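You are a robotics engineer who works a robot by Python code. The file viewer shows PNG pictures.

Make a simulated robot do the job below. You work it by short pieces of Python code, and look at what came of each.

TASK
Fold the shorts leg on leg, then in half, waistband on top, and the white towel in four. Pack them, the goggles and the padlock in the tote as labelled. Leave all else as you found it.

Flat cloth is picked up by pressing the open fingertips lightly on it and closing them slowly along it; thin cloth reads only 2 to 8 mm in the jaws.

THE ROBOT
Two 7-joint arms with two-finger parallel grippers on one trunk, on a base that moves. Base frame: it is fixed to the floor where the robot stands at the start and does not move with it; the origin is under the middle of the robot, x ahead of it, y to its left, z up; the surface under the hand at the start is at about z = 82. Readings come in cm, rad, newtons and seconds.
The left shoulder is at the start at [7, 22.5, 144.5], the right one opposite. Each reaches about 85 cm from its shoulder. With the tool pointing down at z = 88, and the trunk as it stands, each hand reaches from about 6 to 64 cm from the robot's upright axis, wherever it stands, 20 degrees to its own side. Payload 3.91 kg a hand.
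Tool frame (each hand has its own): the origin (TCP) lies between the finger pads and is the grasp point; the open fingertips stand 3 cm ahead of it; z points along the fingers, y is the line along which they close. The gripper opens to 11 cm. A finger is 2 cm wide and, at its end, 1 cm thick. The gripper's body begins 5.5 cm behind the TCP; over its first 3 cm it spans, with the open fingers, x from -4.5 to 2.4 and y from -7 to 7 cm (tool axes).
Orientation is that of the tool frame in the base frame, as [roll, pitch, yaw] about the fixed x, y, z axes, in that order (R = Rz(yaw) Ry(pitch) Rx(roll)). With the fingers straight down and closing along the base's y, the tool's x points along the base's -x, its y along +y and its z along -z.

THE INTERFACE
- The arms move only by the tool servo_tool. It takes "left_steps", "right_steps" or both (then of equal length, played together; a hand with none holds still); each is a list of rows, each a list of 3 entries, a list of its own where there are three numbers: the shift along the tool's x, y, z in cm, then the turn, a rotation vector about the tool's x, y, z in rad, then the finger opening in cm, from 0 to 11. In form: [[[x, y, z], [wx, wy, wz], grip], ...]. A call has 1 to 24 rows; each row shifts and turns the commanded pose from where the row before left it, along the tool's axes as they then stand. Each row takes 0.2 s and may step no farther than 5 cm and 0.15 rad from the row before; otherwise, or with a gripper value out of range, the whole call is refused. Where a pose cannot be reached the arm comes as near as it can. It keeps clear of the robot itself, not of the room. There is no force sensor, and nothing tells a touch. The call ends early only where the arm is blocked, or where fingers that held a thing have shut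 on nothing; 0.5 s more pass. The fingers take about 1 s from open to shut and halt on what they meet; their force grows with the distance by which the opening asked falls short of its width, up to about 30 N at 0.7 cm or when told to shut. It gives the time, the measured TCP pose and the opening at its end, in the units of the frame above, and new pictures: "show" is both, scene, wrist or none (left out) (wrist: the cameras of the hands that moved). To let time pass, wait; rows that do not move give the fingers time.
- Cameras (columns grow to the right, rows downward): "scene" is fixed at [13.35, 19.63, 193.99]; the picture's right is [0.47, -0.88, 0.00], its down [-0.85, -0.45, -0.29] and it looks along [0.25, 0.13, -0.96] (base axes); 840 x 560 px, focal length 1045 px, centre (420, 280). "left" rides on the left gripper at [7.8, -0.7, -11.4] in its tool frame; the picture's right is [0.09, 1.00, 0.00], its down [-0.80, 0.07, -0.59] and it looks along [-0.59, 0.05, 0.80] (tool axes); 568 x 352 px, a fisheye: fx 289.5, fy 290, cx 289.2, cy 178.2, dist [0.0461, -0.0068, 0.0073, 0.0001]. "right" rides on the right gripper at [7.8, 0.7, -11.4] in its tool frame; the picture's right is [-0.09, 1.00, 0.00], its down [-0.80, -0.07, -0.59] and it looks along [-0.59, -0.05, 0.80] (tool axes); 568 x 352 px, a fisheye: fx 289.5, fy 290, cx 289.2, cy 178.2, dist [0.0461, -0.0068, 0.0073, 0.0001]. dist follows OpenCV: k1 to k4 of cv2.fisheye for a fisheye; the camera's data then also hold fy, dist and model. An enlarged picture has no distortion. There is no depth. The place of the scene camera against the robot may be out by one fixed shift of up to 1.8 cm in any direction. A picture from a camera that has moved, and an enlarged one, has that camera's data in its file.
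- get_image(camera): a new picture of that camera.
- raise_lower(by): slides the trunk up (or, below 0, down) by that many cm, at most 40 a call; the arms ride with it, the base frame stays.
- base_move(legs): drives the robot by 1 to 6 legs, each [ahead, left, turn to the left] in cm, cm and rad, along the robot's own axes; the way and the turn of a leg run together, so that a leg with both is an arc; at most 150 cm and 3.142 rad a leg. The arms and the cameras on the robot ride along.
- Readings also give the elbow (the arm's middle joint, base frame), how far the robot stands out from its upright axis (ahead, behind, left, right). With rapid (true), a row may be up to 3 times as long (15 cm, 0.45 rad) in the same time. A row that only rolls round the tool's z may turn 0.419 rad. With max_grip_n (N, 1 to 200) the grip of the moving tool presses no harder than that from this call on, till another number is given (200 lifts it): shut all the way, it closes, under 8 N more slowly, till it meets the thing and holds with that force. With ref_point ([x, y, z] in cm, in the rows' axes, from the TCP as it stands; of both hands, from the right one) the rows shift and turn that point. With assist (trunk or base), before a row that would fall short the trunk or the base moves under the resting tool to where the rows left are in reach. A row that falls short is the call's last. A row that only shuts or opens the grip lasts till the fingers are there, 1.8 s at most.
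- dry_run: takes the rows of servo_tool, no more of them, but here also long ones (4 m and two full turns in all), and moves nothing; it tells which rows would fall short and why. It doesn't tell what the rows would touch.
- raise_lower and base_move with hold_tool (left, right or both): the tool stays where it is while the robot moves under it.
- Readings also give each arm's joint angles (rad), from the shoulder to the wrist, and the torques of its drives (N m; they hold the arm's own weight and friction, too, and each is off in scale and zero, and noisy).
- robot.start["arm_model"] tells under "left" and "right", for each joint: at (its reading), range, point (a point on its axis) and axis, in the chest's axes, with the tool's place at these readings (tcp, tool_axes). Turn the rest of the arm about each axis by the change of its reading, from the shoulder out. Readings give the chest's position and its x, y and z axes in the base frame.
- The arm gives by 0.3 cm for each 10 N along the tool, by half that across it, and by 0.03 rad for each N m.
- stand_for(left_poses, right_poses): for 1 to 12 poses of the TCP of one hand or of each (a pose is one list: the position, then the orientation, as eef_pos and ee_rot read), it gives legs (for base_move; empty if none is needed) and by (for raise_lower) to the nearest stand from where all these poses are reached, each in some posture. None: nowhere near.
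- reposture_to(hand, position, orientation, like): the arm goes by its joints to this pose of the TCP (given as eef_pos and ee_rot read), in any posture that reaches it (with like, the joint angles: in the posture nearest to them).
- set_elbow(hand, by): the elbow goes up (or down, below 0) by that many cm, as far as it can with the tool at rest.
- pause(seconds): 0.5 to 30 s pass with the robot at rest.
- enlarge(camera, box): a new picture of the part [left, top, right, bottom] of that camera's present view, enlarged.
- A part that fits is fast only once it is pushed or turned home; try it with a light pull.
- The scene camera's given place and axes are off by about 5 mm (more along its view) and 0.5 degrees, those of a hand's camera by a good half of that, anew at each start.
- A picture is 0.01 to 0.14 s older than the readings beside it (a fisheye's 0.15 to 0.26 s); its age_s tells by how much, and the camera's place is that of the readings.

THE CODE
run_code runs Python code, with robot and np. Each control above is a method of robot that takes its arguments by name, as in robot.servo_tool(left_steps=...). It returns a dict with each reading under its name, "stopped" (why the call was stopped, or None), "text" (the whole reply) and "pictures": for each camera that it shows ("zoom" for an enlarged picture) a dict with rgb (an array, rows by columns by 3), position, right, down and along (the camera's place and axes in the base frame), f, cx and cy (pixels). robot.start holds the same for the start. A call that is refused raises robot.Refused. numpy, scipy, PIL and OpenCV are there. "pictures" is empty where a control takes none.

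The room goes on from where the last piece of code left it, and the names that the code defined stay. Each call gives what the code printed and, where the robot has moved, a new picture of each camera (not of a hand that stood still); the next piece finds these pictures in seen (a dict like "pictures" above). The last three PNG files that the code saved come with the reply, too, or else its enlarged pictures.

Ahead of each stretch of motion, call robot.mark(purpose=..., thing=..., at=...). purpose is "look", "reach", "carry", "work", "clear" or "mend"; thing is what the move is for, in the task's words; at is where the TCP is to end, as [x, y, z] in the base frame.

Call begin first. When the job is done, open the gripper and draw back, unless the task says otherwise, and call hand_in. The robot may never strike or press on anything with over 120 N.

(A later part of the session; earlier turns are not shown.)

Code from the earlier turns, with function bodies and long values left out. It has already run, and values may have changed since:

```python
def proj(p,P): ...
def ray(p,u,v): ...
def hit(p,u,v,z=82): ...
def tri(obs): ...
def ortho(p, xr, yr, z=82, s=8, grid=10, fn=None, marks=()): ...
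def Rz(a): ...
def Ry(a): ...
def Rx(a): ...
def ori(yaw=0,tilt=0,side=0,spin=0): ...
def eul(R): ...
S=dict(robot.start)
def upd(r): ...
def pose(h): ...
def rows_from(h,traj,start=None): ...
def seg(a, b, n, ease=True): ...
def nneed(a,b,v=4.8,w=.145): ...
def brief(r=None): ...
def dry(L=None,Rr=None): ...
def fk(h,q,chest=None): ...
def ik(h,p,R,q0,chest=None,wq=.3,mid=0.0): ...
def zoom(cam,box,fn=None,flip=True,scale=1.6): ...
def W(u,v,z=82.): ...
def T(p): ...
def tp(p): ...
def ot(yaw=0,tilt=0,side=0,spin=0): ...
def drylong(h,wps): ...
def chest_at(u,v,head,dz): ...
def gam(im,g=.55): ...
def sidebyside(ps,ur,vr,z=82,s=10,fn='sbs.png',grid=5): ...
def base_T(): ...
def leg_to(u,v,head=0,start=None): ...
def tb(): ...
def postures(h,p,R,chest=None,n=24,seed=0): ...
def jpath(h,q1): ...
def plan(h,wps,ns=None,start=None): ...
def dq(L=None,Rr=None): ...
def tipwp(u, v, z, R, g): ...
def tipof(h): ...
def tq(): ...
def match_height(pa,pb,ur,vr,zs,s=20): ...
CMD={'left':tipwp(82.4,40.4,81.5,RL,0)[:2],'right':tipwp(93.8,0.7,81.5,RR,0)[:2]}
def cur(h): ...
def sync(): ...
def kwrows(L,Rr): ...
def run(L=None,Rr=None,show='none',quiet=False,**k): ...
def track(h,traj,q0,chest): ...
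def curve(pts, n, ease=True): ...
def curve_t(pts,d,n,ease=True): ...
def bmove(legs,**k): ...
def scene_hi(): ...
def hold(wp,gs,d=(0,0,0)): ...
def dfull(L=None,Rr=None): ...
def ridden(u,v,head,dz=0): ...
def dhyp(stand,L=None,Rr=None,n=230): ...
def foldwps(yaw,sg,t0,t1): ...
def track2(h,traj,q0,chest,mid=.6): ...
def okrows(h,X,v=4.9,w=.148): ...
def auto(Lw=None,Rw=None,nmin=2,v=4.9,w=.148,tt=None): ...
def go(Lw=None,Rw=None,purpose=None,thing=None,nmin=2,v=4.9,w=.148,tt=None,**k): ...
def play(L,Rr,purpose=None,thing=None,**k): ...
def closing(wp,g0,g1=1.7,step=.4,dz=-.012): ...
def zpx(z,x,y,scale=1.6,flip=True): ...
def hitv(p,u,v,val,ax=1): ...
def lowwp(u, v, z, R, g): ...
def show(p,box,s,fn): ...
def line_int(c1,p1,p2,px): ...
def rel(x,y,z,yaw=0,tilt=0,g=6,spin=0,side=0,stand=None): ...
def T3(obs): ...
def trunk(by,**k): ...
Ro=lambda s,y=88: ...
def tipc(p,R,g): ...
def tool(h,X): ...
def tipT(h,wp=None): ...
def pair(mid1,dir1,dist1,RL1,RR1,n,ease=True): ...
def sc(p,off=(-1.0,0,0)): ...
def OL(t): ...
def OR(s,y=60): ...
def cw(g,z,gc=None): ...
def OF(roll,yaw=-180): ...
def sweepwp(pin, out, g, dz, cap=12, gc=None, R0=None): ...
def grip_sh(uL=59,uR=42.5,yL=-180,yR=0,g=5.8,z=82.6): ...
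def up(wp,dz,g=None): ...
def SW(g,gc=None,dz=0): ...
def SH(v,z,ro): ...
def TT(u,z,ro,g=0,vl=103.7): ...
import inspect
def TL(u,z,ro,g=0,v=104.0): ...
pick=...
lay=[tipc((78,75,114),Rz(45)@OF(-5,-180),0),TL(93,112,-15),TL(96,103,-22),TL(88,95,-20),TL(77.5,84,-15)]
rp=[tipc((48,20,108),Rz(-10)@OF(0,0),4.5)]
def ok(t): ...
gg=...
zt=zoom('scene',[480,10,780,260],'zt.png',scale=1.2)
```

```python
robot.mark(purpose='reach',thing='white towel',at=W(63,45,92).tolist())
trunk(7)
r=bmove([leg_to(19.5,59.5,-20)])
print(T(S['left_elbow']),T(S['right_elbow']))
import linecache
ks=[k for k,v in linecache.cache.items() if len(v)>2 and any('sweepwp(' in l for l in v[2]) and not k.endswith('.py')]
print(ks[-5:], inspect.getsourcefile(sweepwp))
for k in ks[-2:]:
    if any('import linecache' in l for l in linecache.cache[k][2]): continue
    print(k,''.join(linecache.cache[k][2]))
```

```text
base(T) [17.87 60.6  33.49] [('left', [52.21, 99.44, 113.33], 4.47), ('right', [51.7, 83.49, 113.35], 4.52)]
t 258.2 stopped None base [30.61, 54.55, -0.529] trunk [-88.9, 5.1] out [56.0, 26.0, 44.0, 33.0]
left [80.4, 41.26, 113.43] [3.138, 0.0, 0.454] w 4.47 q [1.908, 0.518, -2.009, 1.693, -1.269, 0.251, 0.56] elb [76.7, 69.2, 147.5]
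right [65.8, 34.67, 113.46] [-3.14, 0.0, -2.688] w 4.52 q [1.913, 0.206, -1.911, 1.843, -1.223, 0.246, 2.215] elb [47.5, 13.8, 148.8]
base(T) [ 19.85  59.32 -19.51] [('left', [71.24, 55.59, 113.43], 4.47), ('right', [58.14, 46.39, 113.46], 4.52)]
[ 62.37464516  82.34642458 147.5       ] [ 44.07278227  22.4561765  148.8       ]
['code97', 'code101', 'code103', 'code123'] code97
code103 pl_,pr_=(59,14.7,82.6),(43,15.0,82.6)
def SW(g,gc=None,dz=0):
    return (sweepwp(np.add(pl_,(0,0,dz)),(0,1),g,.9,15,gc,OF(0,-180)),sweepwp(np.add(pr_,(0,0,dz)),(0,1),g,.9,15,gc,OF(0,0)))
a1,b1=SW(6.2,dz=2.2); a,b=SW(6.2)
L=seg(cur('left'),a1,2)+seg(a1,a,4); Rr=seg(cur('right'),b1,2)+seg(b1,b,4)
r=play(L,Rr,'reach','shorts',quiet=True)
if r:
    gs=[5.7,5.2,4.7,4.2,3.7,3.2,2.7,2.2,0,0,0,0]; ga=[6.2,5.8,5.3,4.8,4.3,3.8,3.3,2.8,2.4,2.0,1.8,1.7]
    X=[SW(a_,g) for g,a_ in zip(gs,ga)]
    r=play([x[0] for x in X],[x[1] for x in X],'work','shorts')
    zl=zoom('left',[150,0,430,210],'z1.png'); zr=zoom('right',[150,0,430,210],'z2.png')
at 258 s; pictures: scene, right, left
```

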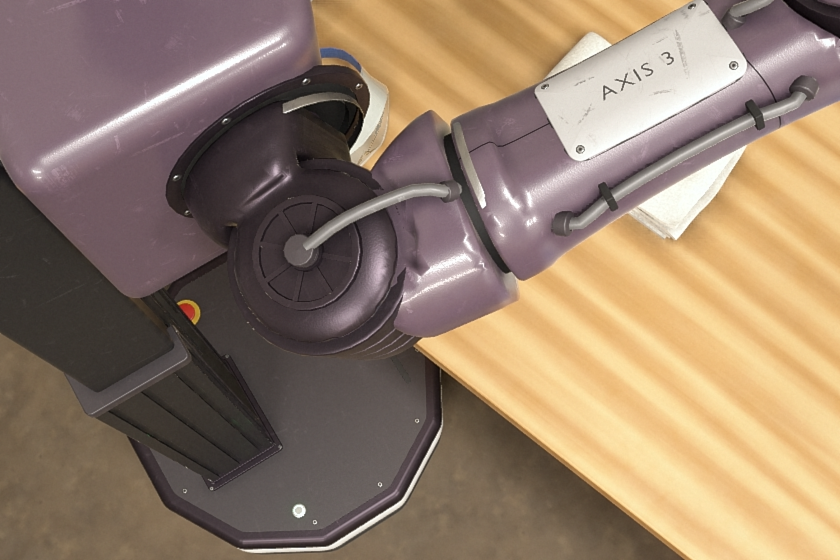

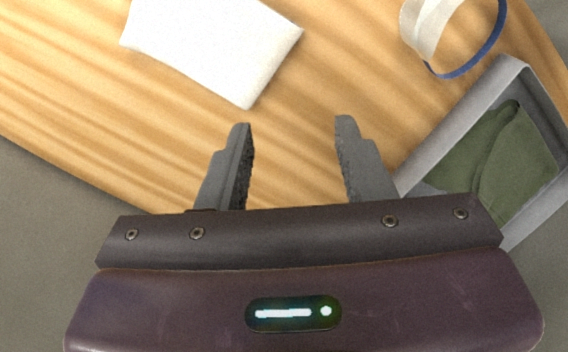

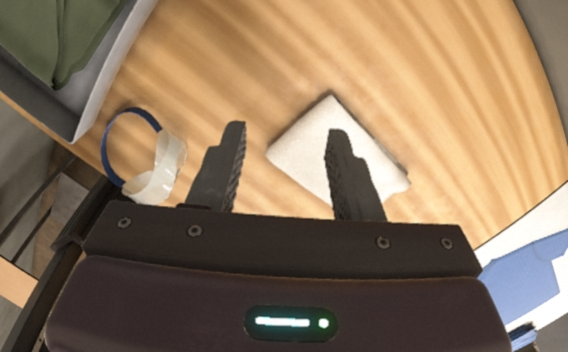

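```python
gL=zoom('left',[85,90,205,215],'z1.png',scale=1.5); gR=zoom('right',[385,0,520,95],'z2.png',scale=1.5)
tL=zoom('left',[250,80,420,210],None); tR=zoom('right',[110,0,320,120],None)
sidebyside([tL,tR],(50,76),(20,52),z=83,s=16,fn='sbs.png',grid=2)
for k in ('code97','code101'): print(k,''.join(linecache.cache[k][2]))
```

```text
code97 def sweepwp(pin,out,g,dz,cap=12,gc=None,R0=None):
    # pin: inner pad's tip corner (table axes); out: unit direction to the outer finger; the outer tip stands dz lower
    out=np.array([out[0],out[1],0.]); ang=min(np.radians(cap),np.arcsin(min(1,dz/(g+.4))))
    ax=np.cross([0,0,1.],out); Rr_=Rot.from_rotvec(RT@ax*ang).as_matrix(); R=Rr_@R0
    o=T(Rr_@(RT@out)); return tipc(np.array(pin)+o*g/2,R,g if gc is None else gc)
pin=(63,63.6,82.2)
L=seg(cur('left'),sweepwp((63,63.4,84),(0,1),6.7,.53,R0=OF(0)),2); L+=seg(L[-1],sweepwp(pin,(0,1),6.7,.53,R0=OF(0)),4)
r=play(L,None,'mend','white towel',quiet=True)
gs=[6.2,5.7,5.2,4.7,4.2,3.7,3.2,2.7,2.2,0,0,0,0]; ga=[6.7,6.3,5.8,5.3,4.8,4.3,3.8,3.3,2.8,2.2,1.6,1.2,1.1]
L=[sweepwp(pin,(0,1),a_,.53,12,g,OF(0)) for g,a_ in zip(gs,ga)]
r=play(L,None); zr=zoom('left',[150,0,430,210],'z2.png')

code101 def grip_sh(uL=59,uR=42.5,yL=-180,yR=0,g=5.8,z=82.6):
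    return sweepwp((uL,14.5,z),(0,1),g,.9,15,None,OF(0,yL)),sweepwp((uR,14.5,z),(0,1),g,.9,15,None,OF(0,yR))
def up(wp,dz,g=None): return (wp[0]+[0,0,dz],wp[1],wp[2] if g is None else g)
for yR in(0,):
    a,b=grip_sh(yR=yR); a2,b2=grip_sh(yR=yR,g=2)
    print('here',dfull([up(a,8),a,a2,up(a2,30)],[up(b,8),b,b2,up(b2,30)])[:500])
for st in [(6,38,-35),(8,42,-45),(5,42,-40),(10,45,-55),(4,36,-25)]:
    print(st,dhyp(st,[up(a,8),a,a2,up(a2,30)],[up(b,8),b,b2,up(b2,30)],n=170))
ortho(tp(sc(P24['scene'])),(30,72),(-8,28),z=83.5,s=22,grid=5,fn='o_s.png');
at 258 s; pictures: z1.png, z2.png, sbs.png
```

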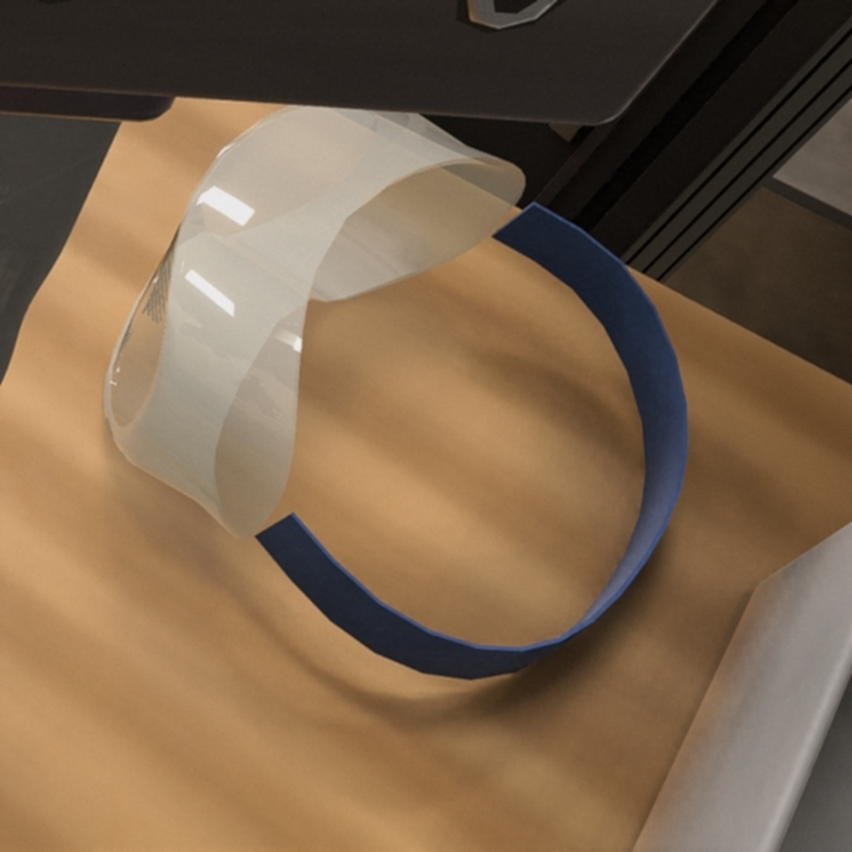

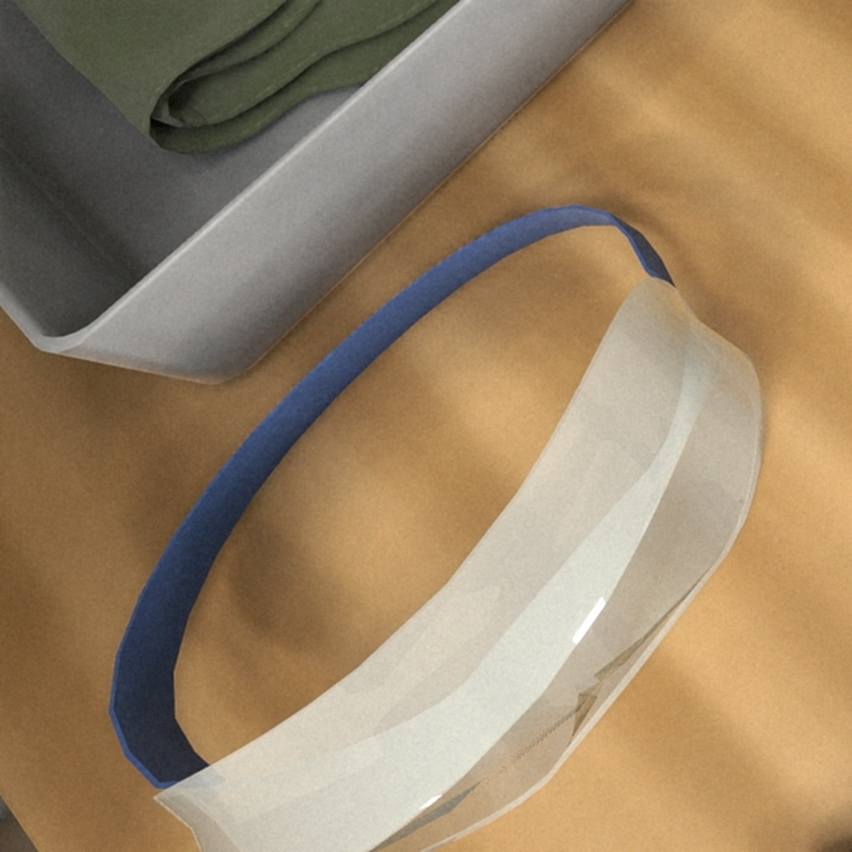

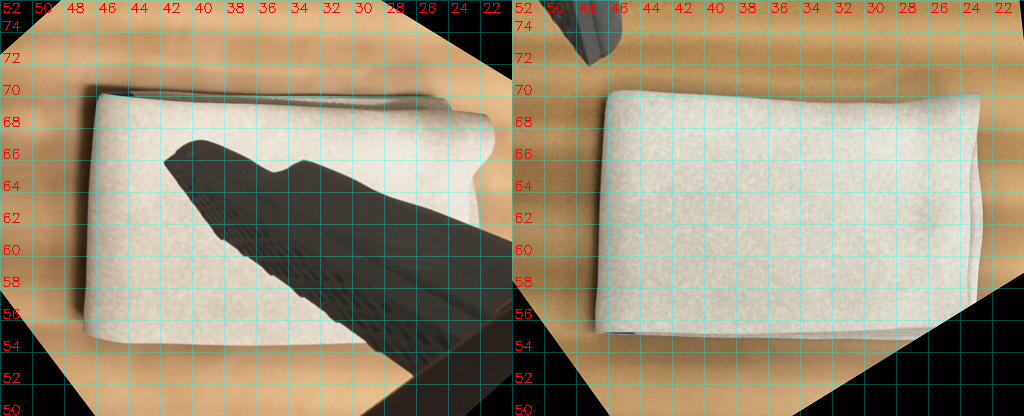

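```python
Ry0=Rz(-1.5)@OF(0,-180); outv=(np.sin(np.radians(1.5)),np.cos(np.radians(1.5)))
pin=np.array((62.6,41.3,82.75))
def SWT(g,gc=None,dz=0): return sweepwp(pin+(0,0,dz),outv,g,1.05,15,gc,Ry0)
a1=SWT(6.7,dz=3.2)
rpk=tipc((42,8,108),Rz(10)@OF(0,0),4.5)
Lw=[tipc((66,49,100),Rz(12)@OF(4,-180),6.2),a1]; Rw=[tipc((50,24,111),Rz(22)@OF(0,0),4.5),rpk]
L,Rr=auto(Lw,Rw,nmin=9)
X=[SWT(6.7),SWT(1.7),tipc((62.6,36,98),OF(0,-180),0),tipc((63,40,112),OF(0,-180),0)]+lay
print(len(L),dq(Lw+X,Rw+[rpk]*len(X)))
r=play(L,Rr,'reach','white towel',show='wrist')
zl=zoom('left',[150,0,430,210],'zl.png')
```

```text
11 every row is in reach
t 261.8 stopped None base [30.61, 54.55, -0.529] trunk [-88.9, 5.1] out [55.0, 26.0, 33.0, 59.0]
left [70.04, 32.58, 88.46] [2.997, 0.0, -0.211] w 6.67 q [1.388, 0.157, -2.196, 1.368, -0.749, -0.058, -0.014] elb [74.6, 58.6, 132.7]
right [42.82, 0.04, 110.94] [3.14, 0.002, 3.126] w 4.52 q [2.136, 1.47, -2.231, 1.972, -1.457, 0.01, 1.545] elb [14.2, 3.8, 140.8]
t 261.8 [('left', 'tip', [62.68, 44.69, 85.49], 'err', [-0.0, 0.07, 0.04], 'w', 6.67), ('right', 'tip', [42.06, 8.07, 107.94], 'err', [0.05, 0.06, -0.06], 'w', 4.52)]
at 262 s; pictures: scene, right, left, zl.png
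```

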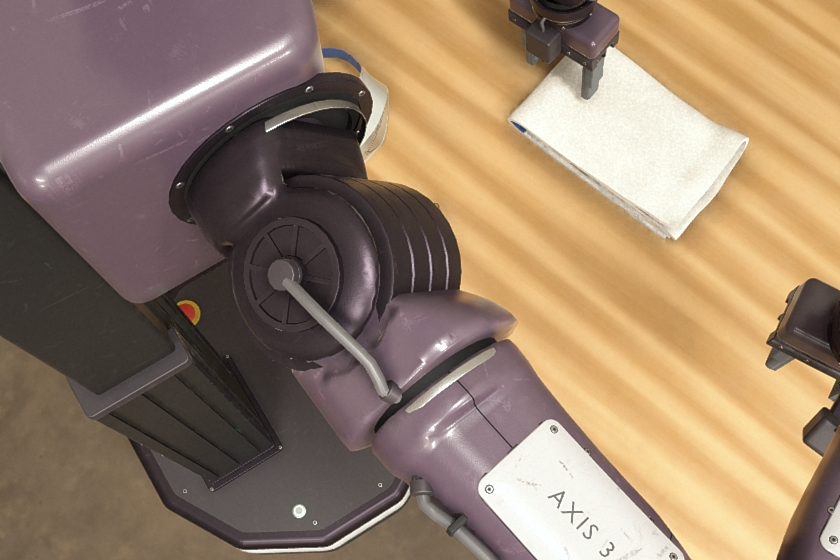

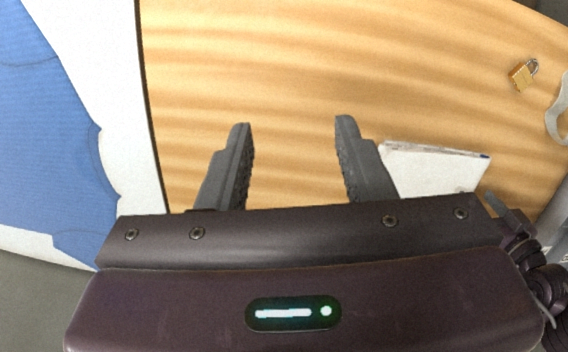

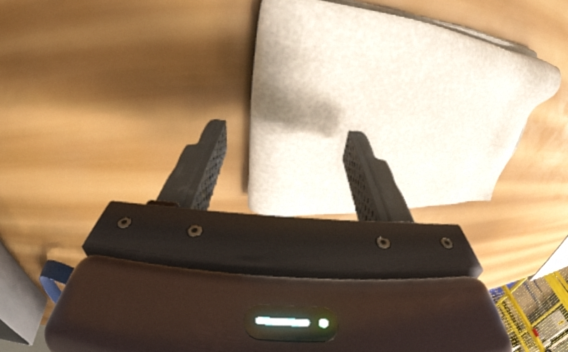

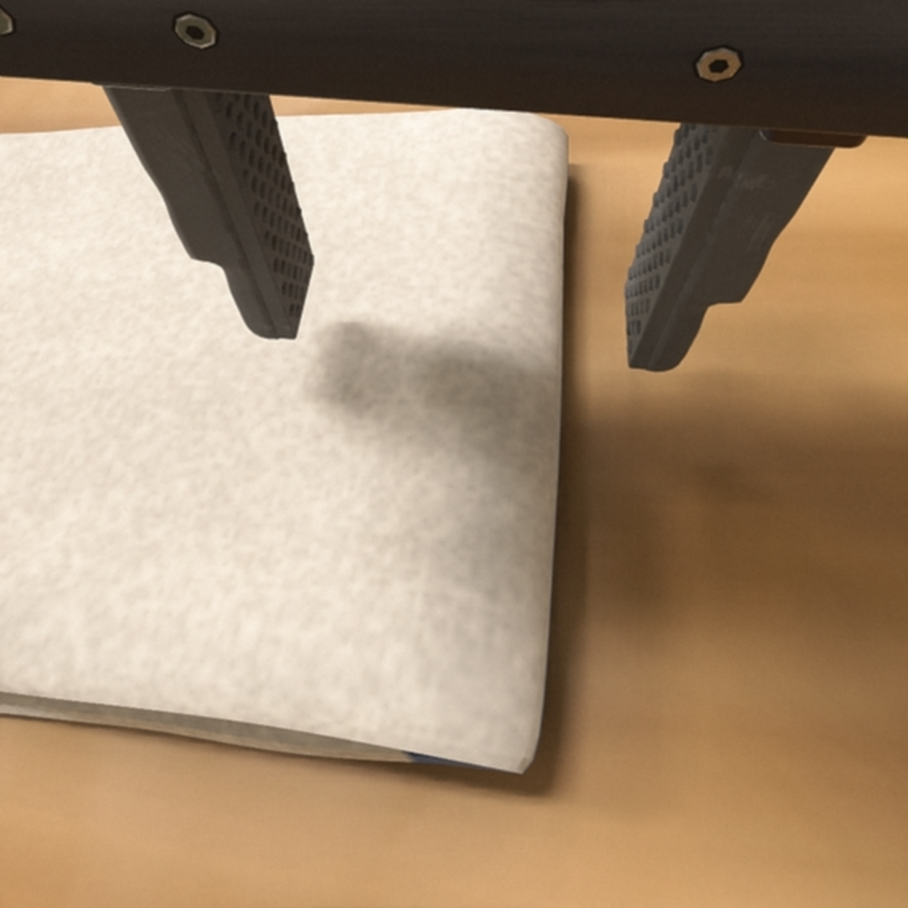

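```python
print([np.round(T(hit(zl,*zpx(zl,*p),83.2)),1).tolist() for p in [(565,130),(558,400),(545,720),(522,770),(0,695),(0,135)]])
L=seg(cur('left'),SWT(6.7),5)
r=play(L,None,'reach','white towel',quiet=True)
if r and abs(T(pose('left')[0]-CMD['left'][0])[2])<.6:
    gs=[6.2,5.7,5.2,4.7,4.2,3.7,3.2,2.7,2.2,0,0,0,0]; ga=[6.7,6.3,5.8,5.3,4.8,4.3,3.8,3.3,2.8,2.4,2.0,1.8,1.7]
    r=play([SWT(a_,g) for g,a_ in zip(gs,ga)],None,'work','white towel')
    zl=zoom('left',[150,0,430,210],'zl.png'); zs=zoom('scene',[480,10,780,260],'zt.png',scale=1.2)
```

```text
[[55.5, 47.0, 83.2], [63.6, 46.7, 83.2], [69.6, 46.4, 83.2], [70.3, 46.0, 83.2], [69.8, 35.7, 83.2], [54.4, 28.5, 83.2]]
t 263.2 [('left', 'tip', [62.67, 44.63, 82.64], 'err', [-0.02, 0.03, 0.39], 'w', 6.64), ('right', 'tip', [41.96, 8.07, 107.95], 'err', [-0.05, 0.06, -0.05], 'w', 4.52)]
t 266.6 stopped None base [30.61, 54.55, -0.529] trunk [-88.9, 5.1] out [55.0, 26.0, 34.0, 59.0]
left [69.67, 30.42, 85.86] [2.878, -0.005, -0.217] w 0.99 q [1.265, 0.175, -2.136, 1.274, -0.632, -0.094, -0.145] elb [73.9, 59.6, 129.4]
right [42.8, 0.09, 110.99] [3.14, 0.003, 3.126] w 4.52 q [2.135, 1.468, -2.232, 1.969, -1.452, 0.01, 1.543] elb [14.3, 3.7, 140.9]
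t 266.6 [('left', 'tip', [62.73, 42.15, 82.96], 'err', [0.09, 0.04, 0.43], 'w', 0.99), ('right', 'tip', [42.03, 8.11, 107.99], 'err', [0.03, 0.11, -0.01], 'w', 4.52)]
at 267 s; pictures: scene, left, zl.png, zt.png
```

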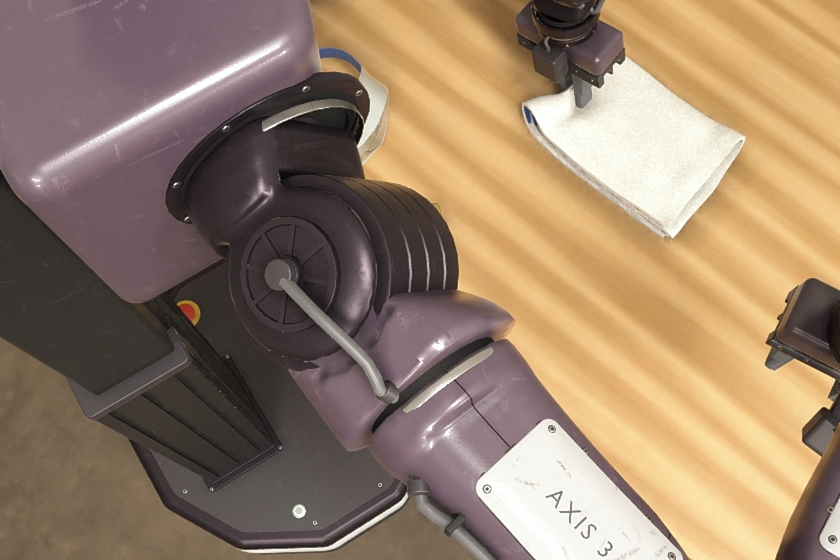

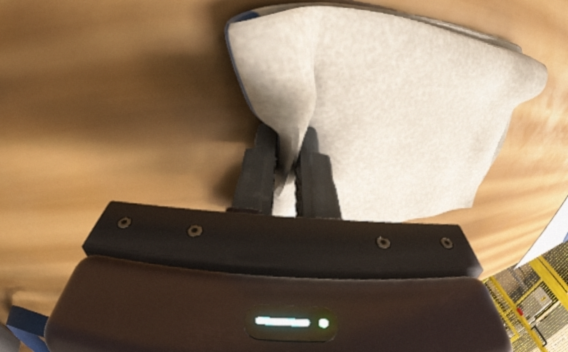

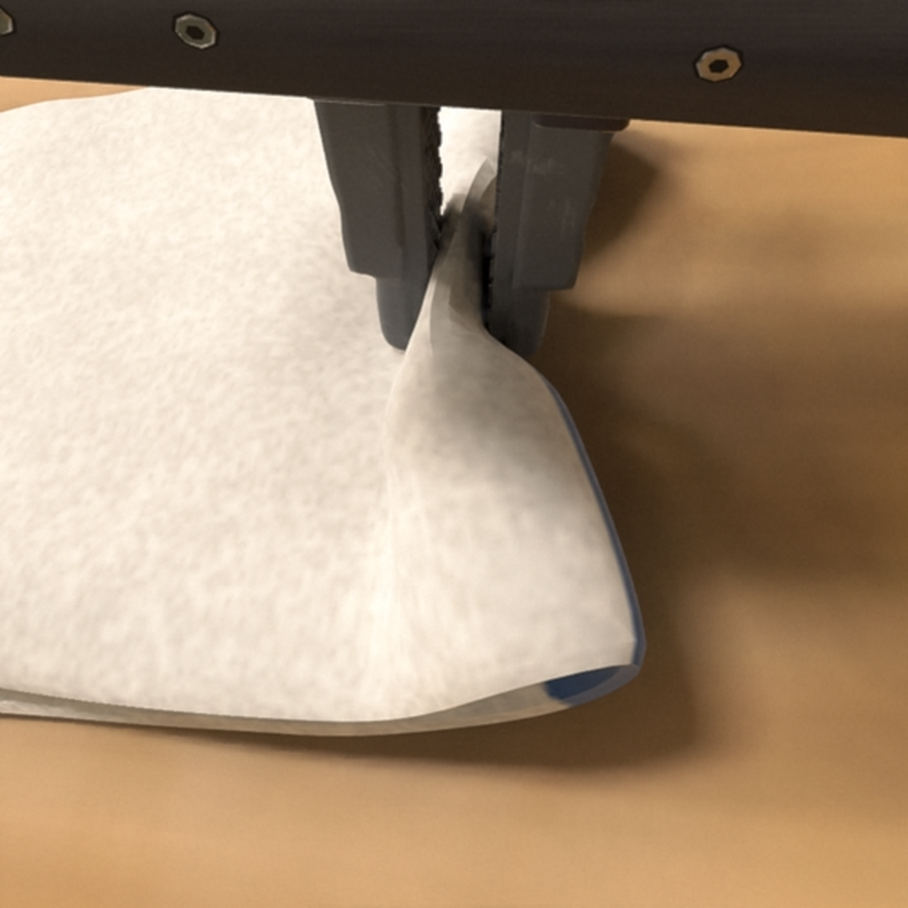

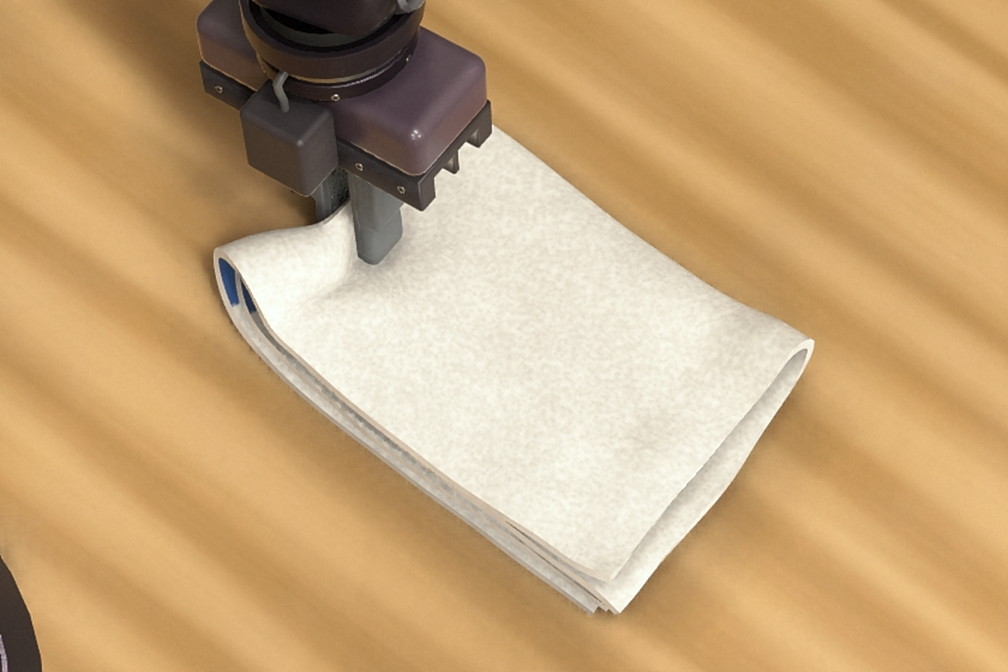

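```python
Lw=[tipc((62.7,41.6,90),Rz(-1)@OF(-10,-180),0),tipc((62.9,41.3,99),Rz(2)@OF(-4,-180),0),tipc((64,43.5,108),Rz(10)@OF(0,-180),0)]
r=go(Lw,None,'carry','white towel',nmin=11,show='both')
zl=zoom('left',[150,0,430,210],'zl.png'); zs=zoom('scene',[480,0,780,250],'zt.png',scale=1.2); zr=zoom('right',[400,100,568,260],'zr.png',scale=1.3)
```

```text
t 269.4 stopped None base [30.61, 54.55, -0.529] trunk [-88.9, 5.1] out [56.0, 26.0, 32.0, 59.0]
left [71.06, 30.73, 111.09] [3.142, 0.0, -0.014] w 0.93 q [1.831, 0.159, -1.958, 1.573, -1.223, 0.251, 0.351] elb [74.4, 58.5, 146.4]
right [42.81, 0.02, 110.95] [3.14, 0.002, 3.126] w 4.52 q [2.135, 1.47, -2.231, 1.972, -1.454, 0.01, 1.545] elb [14.2, 3.8, 140.9]
t 269.4 [('left', 'tip', [64.04, 43.5, 108.09], 'err', [0.04, 0.0, 0.09], 'w', 0.93), ('right', 'tip', [42.05, 8.05, 107.95], 'err', [0.05, 0.04, -0.05], 'w', 4.52)]
at 271 s; pictures: scene, left, zl.png, zt.png, zr.png
```

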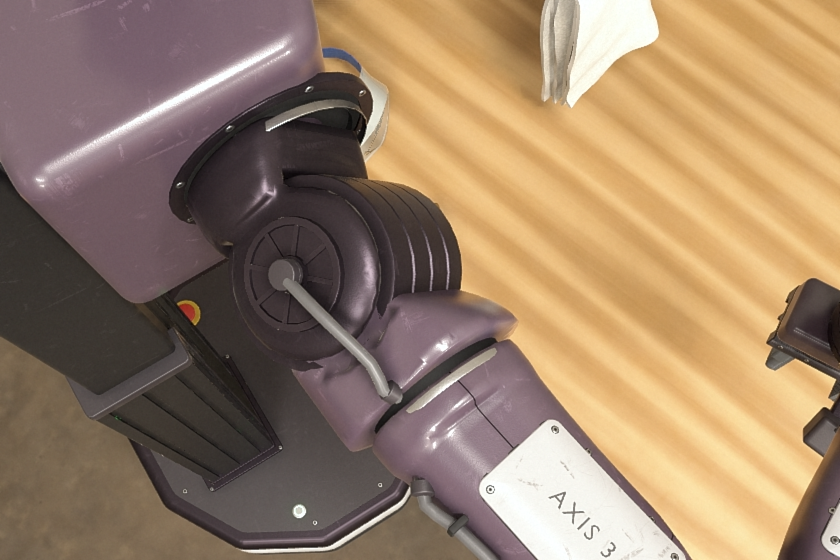

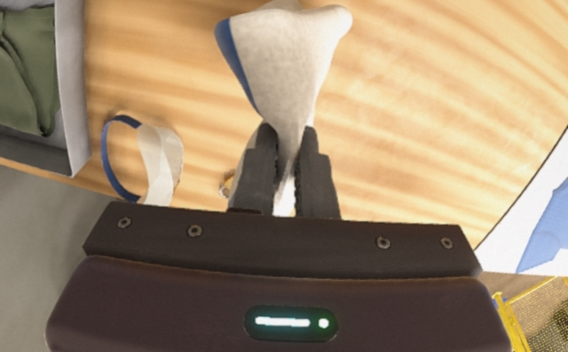

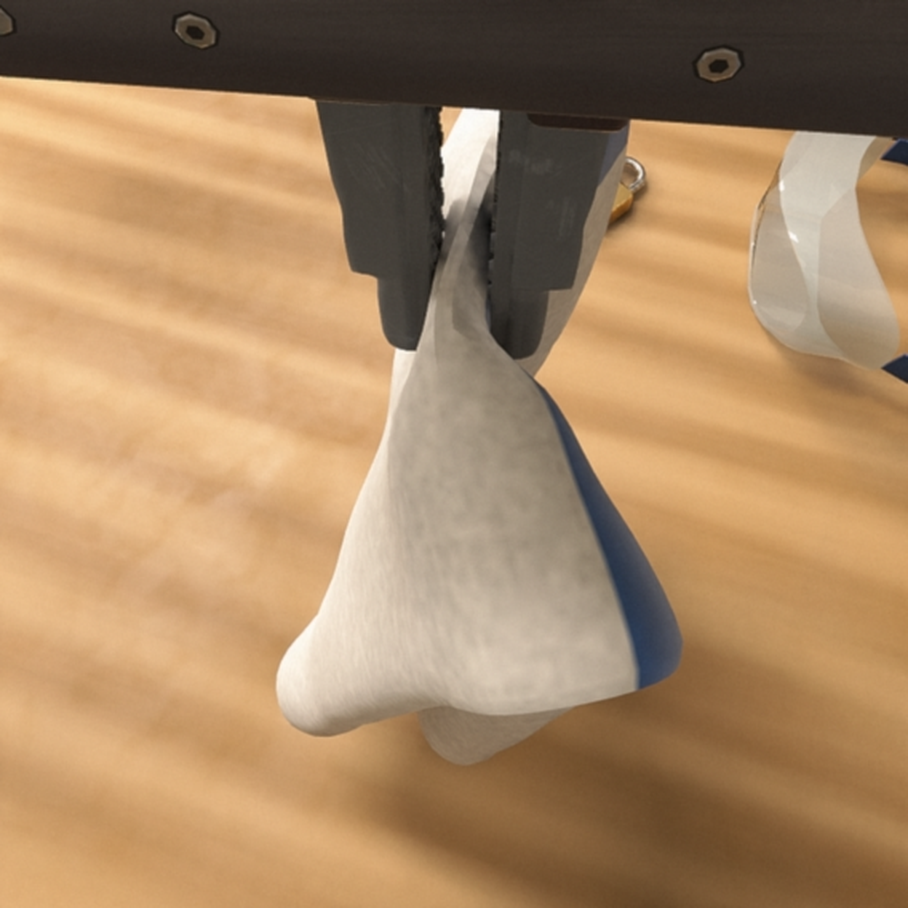

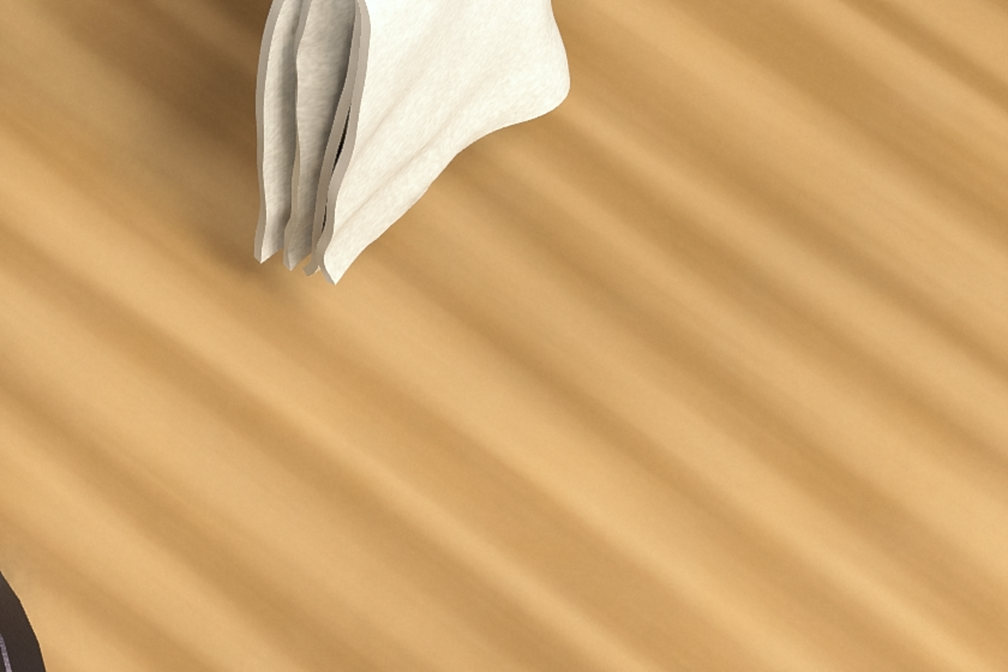

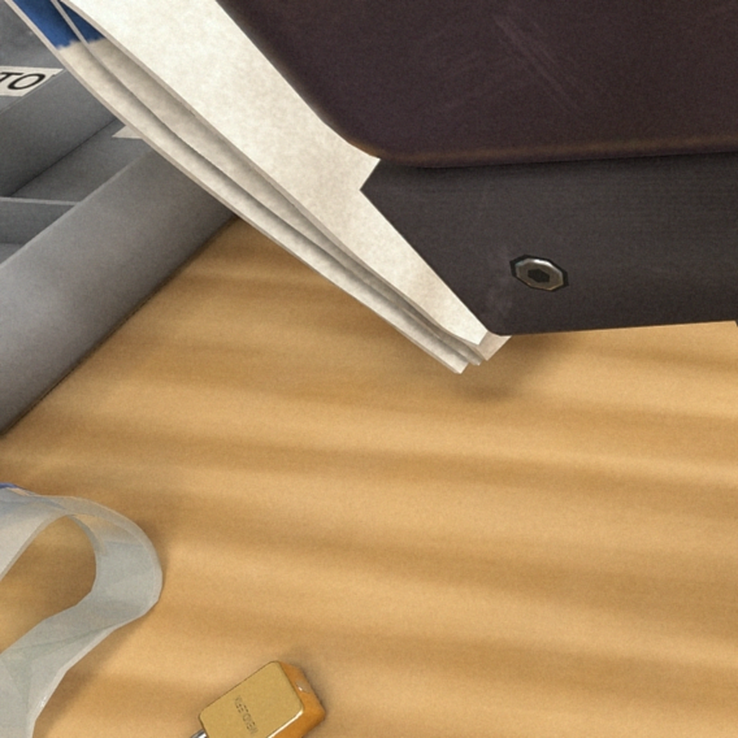

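```python
for a,b in [((262,262),(462,373)),((336,283),(487,362))]:
    X,e=T3([(sc(zs),*zpx(zs,*a,1.2,False)),(zr,*zpx(zr,*b,1.3))]); d=Rz(-10)@(X-tipT('left')); print(X,e,d.round(1))
for z in (88,90,92):
    print(z,'scene far',(Rz(-10)@(T(hit(sc(zs),*zpx(zs,565,105,1.2,False),z))-tipT('left'))).round(1),'L',[(Rz(-10)@(T(hit(zl,*zpx(zl,*p),z))-tipT('left'))).round(1).tolist() for p in [(320,735),(465,765),(280,690)]])
X,e=T3([(sc(zs),*zpx(zs,565,100,1.2,False)),(zl,*zpx(zl,310,730))]); print(X,e,(Rz(-10)@(X-tipT('left'))).round(1))
```

```text
[59.24 45.13 85.14] [0.2 0.2] [ -4.4   2.4 -22.9]
[58.9  41.69 87.57] [0.54 0.54] [ -5.3  -0.9 -20.4]
88 scene far [  7.1  -5.9 -20. ] L [[7.0, -4.5, -20.0], [7.4, 0.9, -20.0], [5.7, -6.3, -20.0]]
90 scene far [  5.8  -6.  -18. ] L [[7.1, -4.2, -18.0], [7.5, 0.9, -18.0], [5.9, -5.9, -18.0]]
92 scene far [  4.6  -6.2 -16. ] L [[7.1, -3.9, -16.0], [7.5, 0.9, -16.0], [6.0, -5.5, -16.0]]
[71.87 39.42 88.08] [0.49 0.49] [  7.   -5.4 -19.9]
at 271 s; pictures: none, as the robot has not moved
```

```python
def TL(u,z,ro,g=0,v=103.3): return tipc((u,v,z),Rz(90)@OF(ro,-180),g)
Lw=[tipc((70,58,114),Rz(32)@OF(-2,-180),0),tipc((81,84,115),Rz(65)@OF(-6,-180),0),TL(89.5,113.5,-11,0,101.8),TL(91,107.3,-14)]
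lay2=[TL(95.3,105,-20),TL(90,101.5,-20),TL(84,96,-18),TL(78.8,89.5,-16),TL(76,84.3,-15),TL(76,100,-5)]
print(dq(Lw+lay2))
L,_=auto(Lw,None,nmin=22)
ch=(np.array(S['chest position']),np.array(S['chest axes']).T)
tr=track2('left',L[::3]+lay2,S['left_joint angles'],ch)
print([np.round(T(ch[0]+ch[1]@x[3])).tolist() for x in tr],[round(x[2],2) for x in tr],len(L))
if 'every row' in dq(Lw+lay2) and max(T(ch[0]+ch[1]@x[3])[1] for x in tr)<112:
    r=play(L,None,'carry','white towel',show='wrist'); print(T(S['left_elbow']))
    zl=zoom('left',[130,0,450,230],'zl.png')
```

```text
every row is in reach
[[62.0, 72.0, 148.0], [61.0, 79.0, 151.0], [60.0, 87.0, 151.0], [56.0, 95.0, 149.0], [53.0, 99.0, 146.0], [53.0, 100.0, 145.0], [55.0, 98.0, 144.0], [56.0, 98.0, 141.0], [58.0, 95.0, 138.0], [53.0, 101.0, 138.0], [49.0, 103.0, 137.0], [49.0, 104.0, 136.0], [49.0, 103.0, 134.0], [46.0, 105.0, 138.0]] [np.float64(0.3), np.float64(0.3), np.float64(0.26), np.float64(0.17), np.float64(0.09), np.float64(0.1), np.float64(0.18), np.float64(0.36), np.float64(0.51), np.float64(0.57), np.float64(0.7), np.float64(0.82), np.float64(0.86), np.float64(0.31)] 22
t 276.6 stopped None base [30.61, 54.55, -0.529] trunk [-88.9, 5.1] out [57.0, 26.0, 74.0, 59.0]
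left [108.02, 84.64, 110.34] [2.895, -0.002, 1.386] w 0.93 q [1.829, 1.161, -2.197, 0.89, -1.068, 0.291, 0.155] elb [72.8, 87.2, 141.7]
right [42.89, 0.23, 111.04] [-3.142, 0.002, 3.128] w 4.52 q [2.135, 1.47, -2.232, 1.969, -1.454, 0.01, 1.539] elb [14.2, 3.8, 140.8]
t 276.6 [('left', 'tip', [90.98, 103.39, 107.43], 'err', [-0.03, 0.08, 0.13], 'w', 0.93), ('right', 'tip', [42.09, 8.26, 108.04], 'err', [0.09, 0.26, 0.04], 'w', 4.52)]
[ 55.17086122  99.29680797 141.7       ]
at 277 s; pictures: scene, left, zl.png
```

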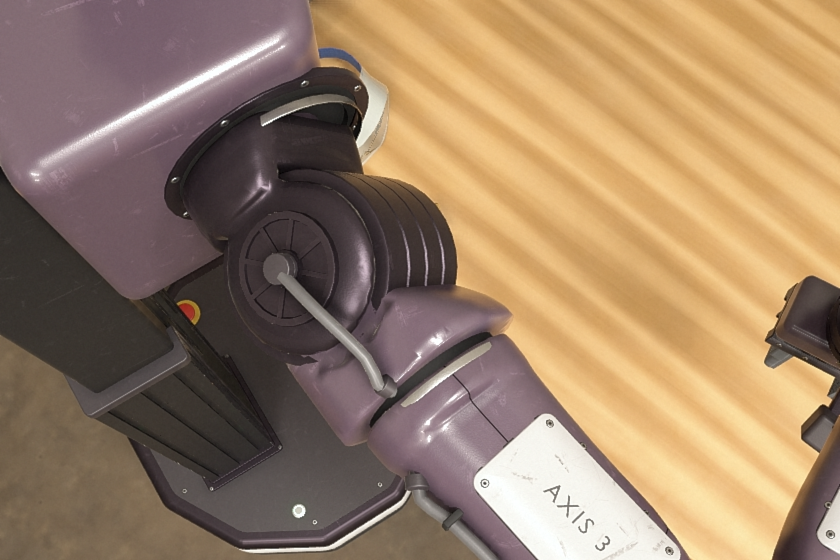

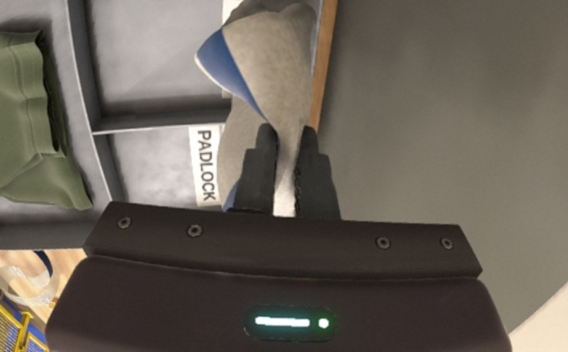

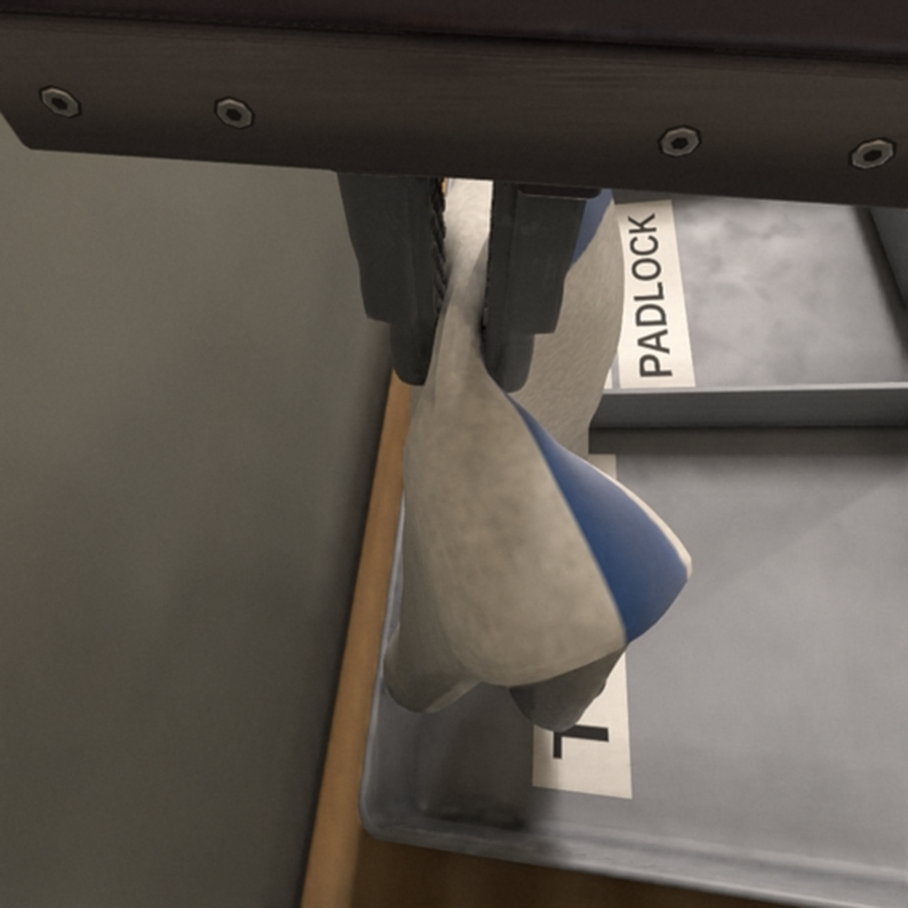

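```python
for z in (85,87.5): print(z,[np.round(T(hit(zl,*zpx(zl,*p),z))[:2],1).tolist() for p in [(385,670),(415,712),(560,730),(600,695),(588,440),(590,420)]])
print('rim',[np.round(T(hit(zl,*zpx(zl,*p),89))[:2],1).tolist() for p in [(362,810),(385,835),(800,893),(400,500)]])
print('div top',[np.round(T(hit(zl,*zpx(zl,*p),87))[:2],1).tolist() for p in [(620,392),(900,385)]],'div foot',[np.round(T(hit(zl,*zpx(zl,*p),82.4))[:2],1).tolist() for p in [(620,428),(900,428),(425,805)]])
pl=robot.get_image(camera='left')['pictures']['left']
ortho(tp(pl),(60,104),(72,118),z=82.4,s=18,grid=2,fn='o.png');
```

```text
85 [[99.8, 108.3], [98.0, 109.9], [91.1, 110.0], [89.3, 108.5], [89.5, 96.4], [89.4, 95.2]]
87.5 [[98.9, 108.5], [97.2, 110.0], [90.8, 110.1], [89.2, 108.7], [89.3, 97.4], [89.2, 96.3]]
rim [[98.6, 113.4], [97.5, 114.0], [82.7, 113.9], [98.8, 101.2]]
div top [[87.6, 94.5], [73.9, 94.5]] div foot [[87.8, 94.6], [72.9, 94.8], [97.8, 113.4]]
at 278 s; pictures: o.png
```

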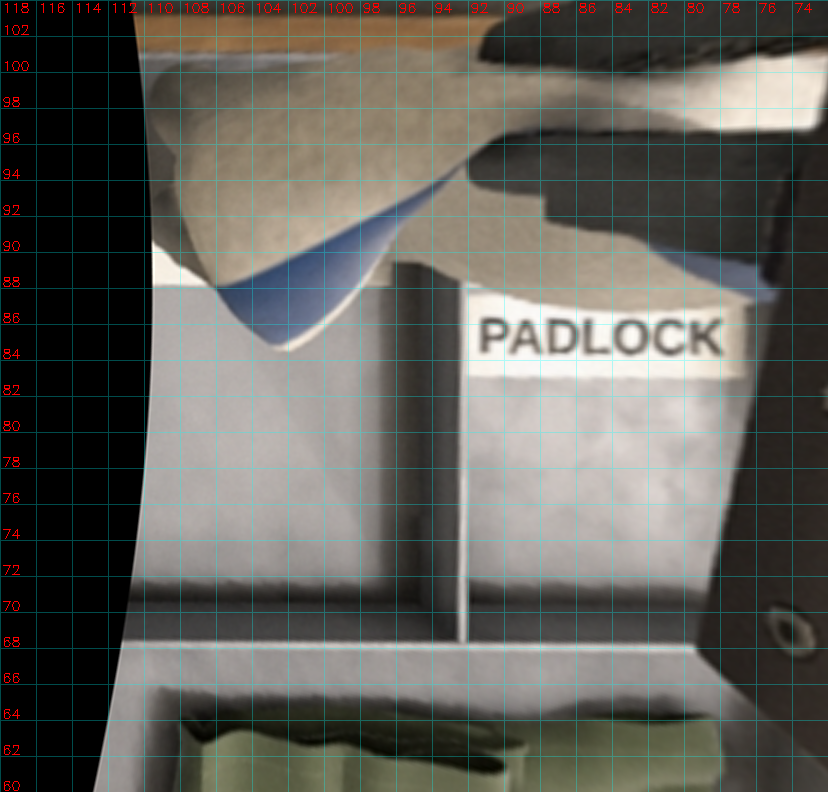

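```python
Lw=[TL(92.6,105.9,-16,0,103.7),TL(96,105.2,-20,0,104),TL(91.5,102,-20,0,104),TL(85,96.7,-18,0,104),TL(79.3,89.8,-16,0,104),TL(76.0,84.4,-15,0,104)]
r=go(Lw,None,'carry','white towel',nmin=18,show='wrist'); print(T(S['left_elbow']))
zl=zoom('left',[200,0,568,260],'zl.png')
pl=robot.get_image(camera='left')['pictures']['left']
ortho(tp(pl),(64,102),(90,118),z=83.2,s=20,grid=2,fn='o.png');
```

```text
t 281.8 stopped None base [30.61, 54.55, -0.529] trunk [-88.9, 5.1] out [43.0, 26.0, 69.0, 59.0]
left [93.28, 88.12, 87.47] [2.881, -0.003, 1.384] w 0.93 q [1.218, 1.354, -2.189, 1.251, -0.374, 0.089, 0.393] elb [68.5, 92.1, 135.6]
right [42.9, 0.21, 111.03] [-3.142, 0.002, 3.126] w 4.52 q [2.133, 1.466, -2.232, 1.965, -1.45, 0.012, 1.539] elb [14.3, 3.7, 140.9]
t 281.8 [('left', 'tip', [75.89, 104.05, 84.57], 'err', [-0.11, 0.04, 0.17], 'w', 0.93), ('right', 'tip', [42.11, 8.25, 108.03], 'err', [0.1, 0.24, 0.03], 'w', 4.52)]
[ 50.0288576  103.30427584 135.6       ]
at 282 s; pictures: scene, left, zl.png, o.png
```

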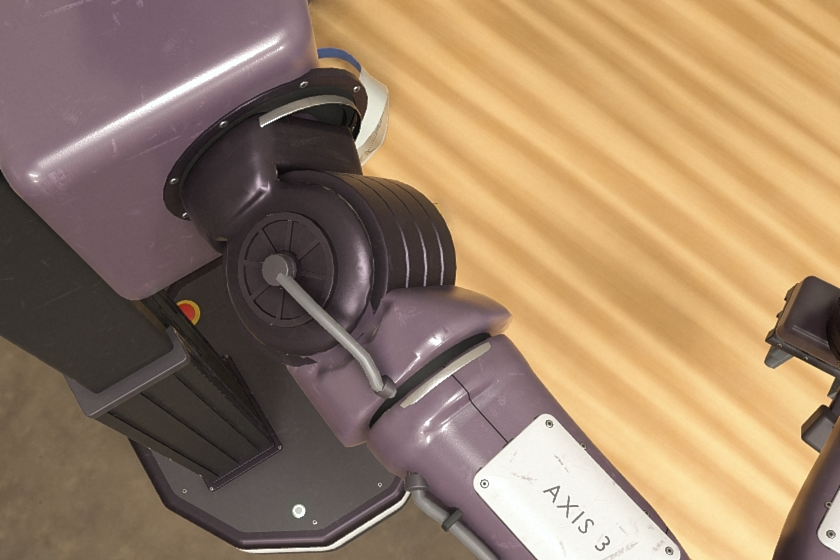

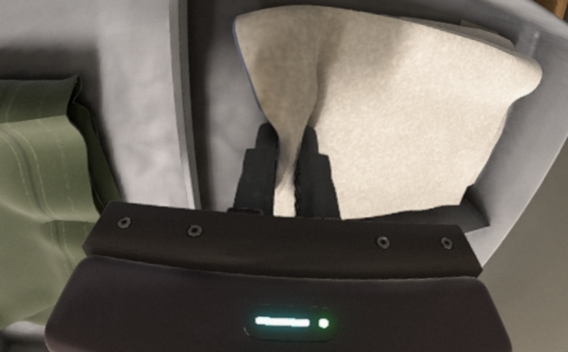

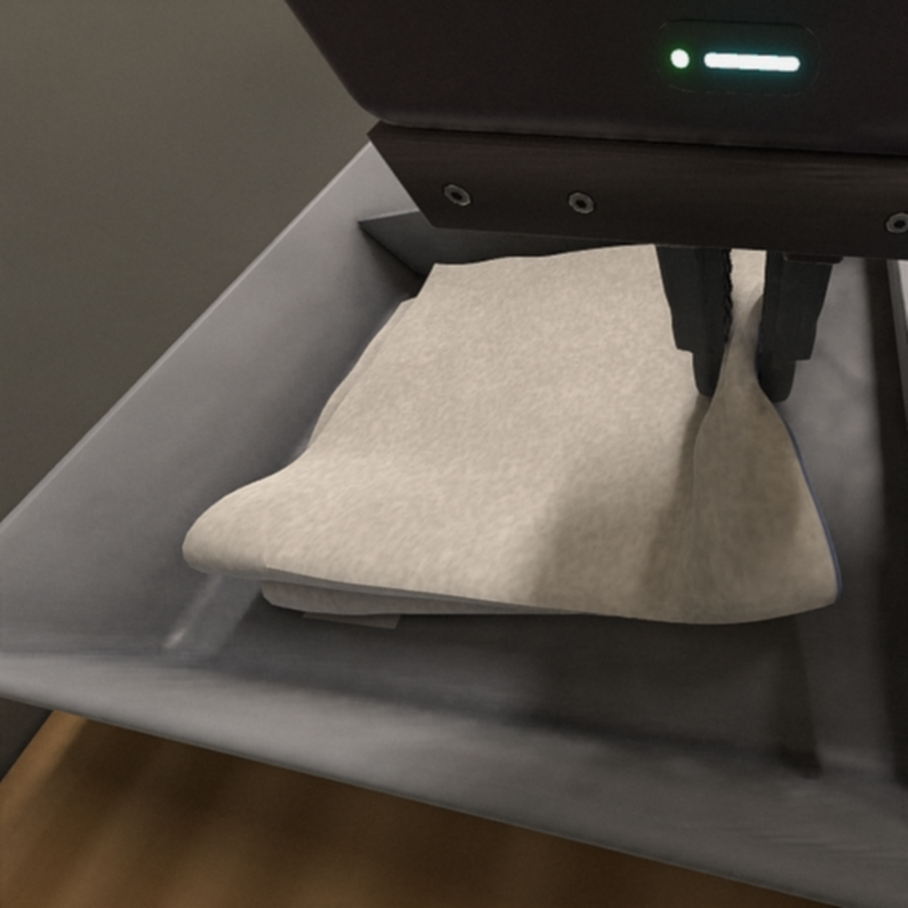

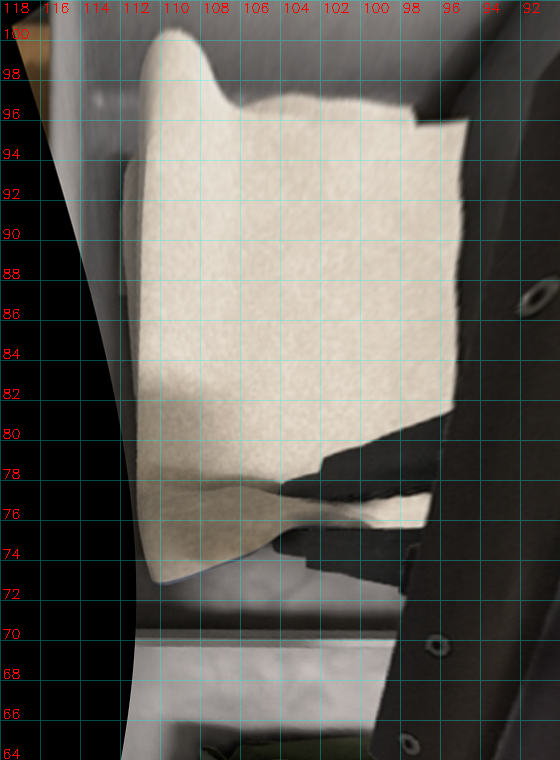

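```python
L=[TL(75.8,84.5,-15,1.6,104),TL(75.7,84.7,-15,2.7,104),TL(75.7,84.8,-15,3.4,104),TL(75.6,85.4,-15,4.2,104),TL(75.5,86.5,-15,4.6,104),TL(75.3,88,-14,4.6,104),TL(75.2,90.5,-12,5,104),TL(75.4,94,-9,6,103.5),TL(76,98,-7,7,102.3),TL(76.5,101,-6,8,100.5),TL(76.5,102.5,-5,8.5,99)]
r=play(L,None,'clear','white towel',show='wrist')
zl=zoom('left',[190,0,480,220],'zl.png')
ortho(tp(zl),(64,102),(90,118),z=83.2,s=20,grid=2,fn='o.png');
```

```text
t 284.7 stopped None base [30.61, 54.55, -0.529] trunk [-88.9, 5.1] out [46.0, 26.0, 66.0, 59.0]
left [93.34, 83.0, 105.7] [3.056, -0.003, 1.381] w 8.55 q [1.581, 1.534, -1.82, 1.504, -1.25, -0.012, 0.309] elb [65.5, 95.0, 139.0]
right [42.88, 0.22, 111.04] [-3.142, 0.002, 3.128] w 4.52 q [2.133, 1.468, -2.232, 1.967, -1.452, 0.012, 1.539] elb [14.3, 3.7, 140.9]
t 284.7 [('left', 'tip', [76.39, 99.03, 102.71], 'err', [-0.1, 0.02, 0.21], 'w', 8.55), ('right', 'tip', [42.08, 8.25, 108.04], 'err', [0.08, 0.25, 0.04], 'w', 4.52)]
at 285 s; pictures: scene, left, zl.png, o.png
```

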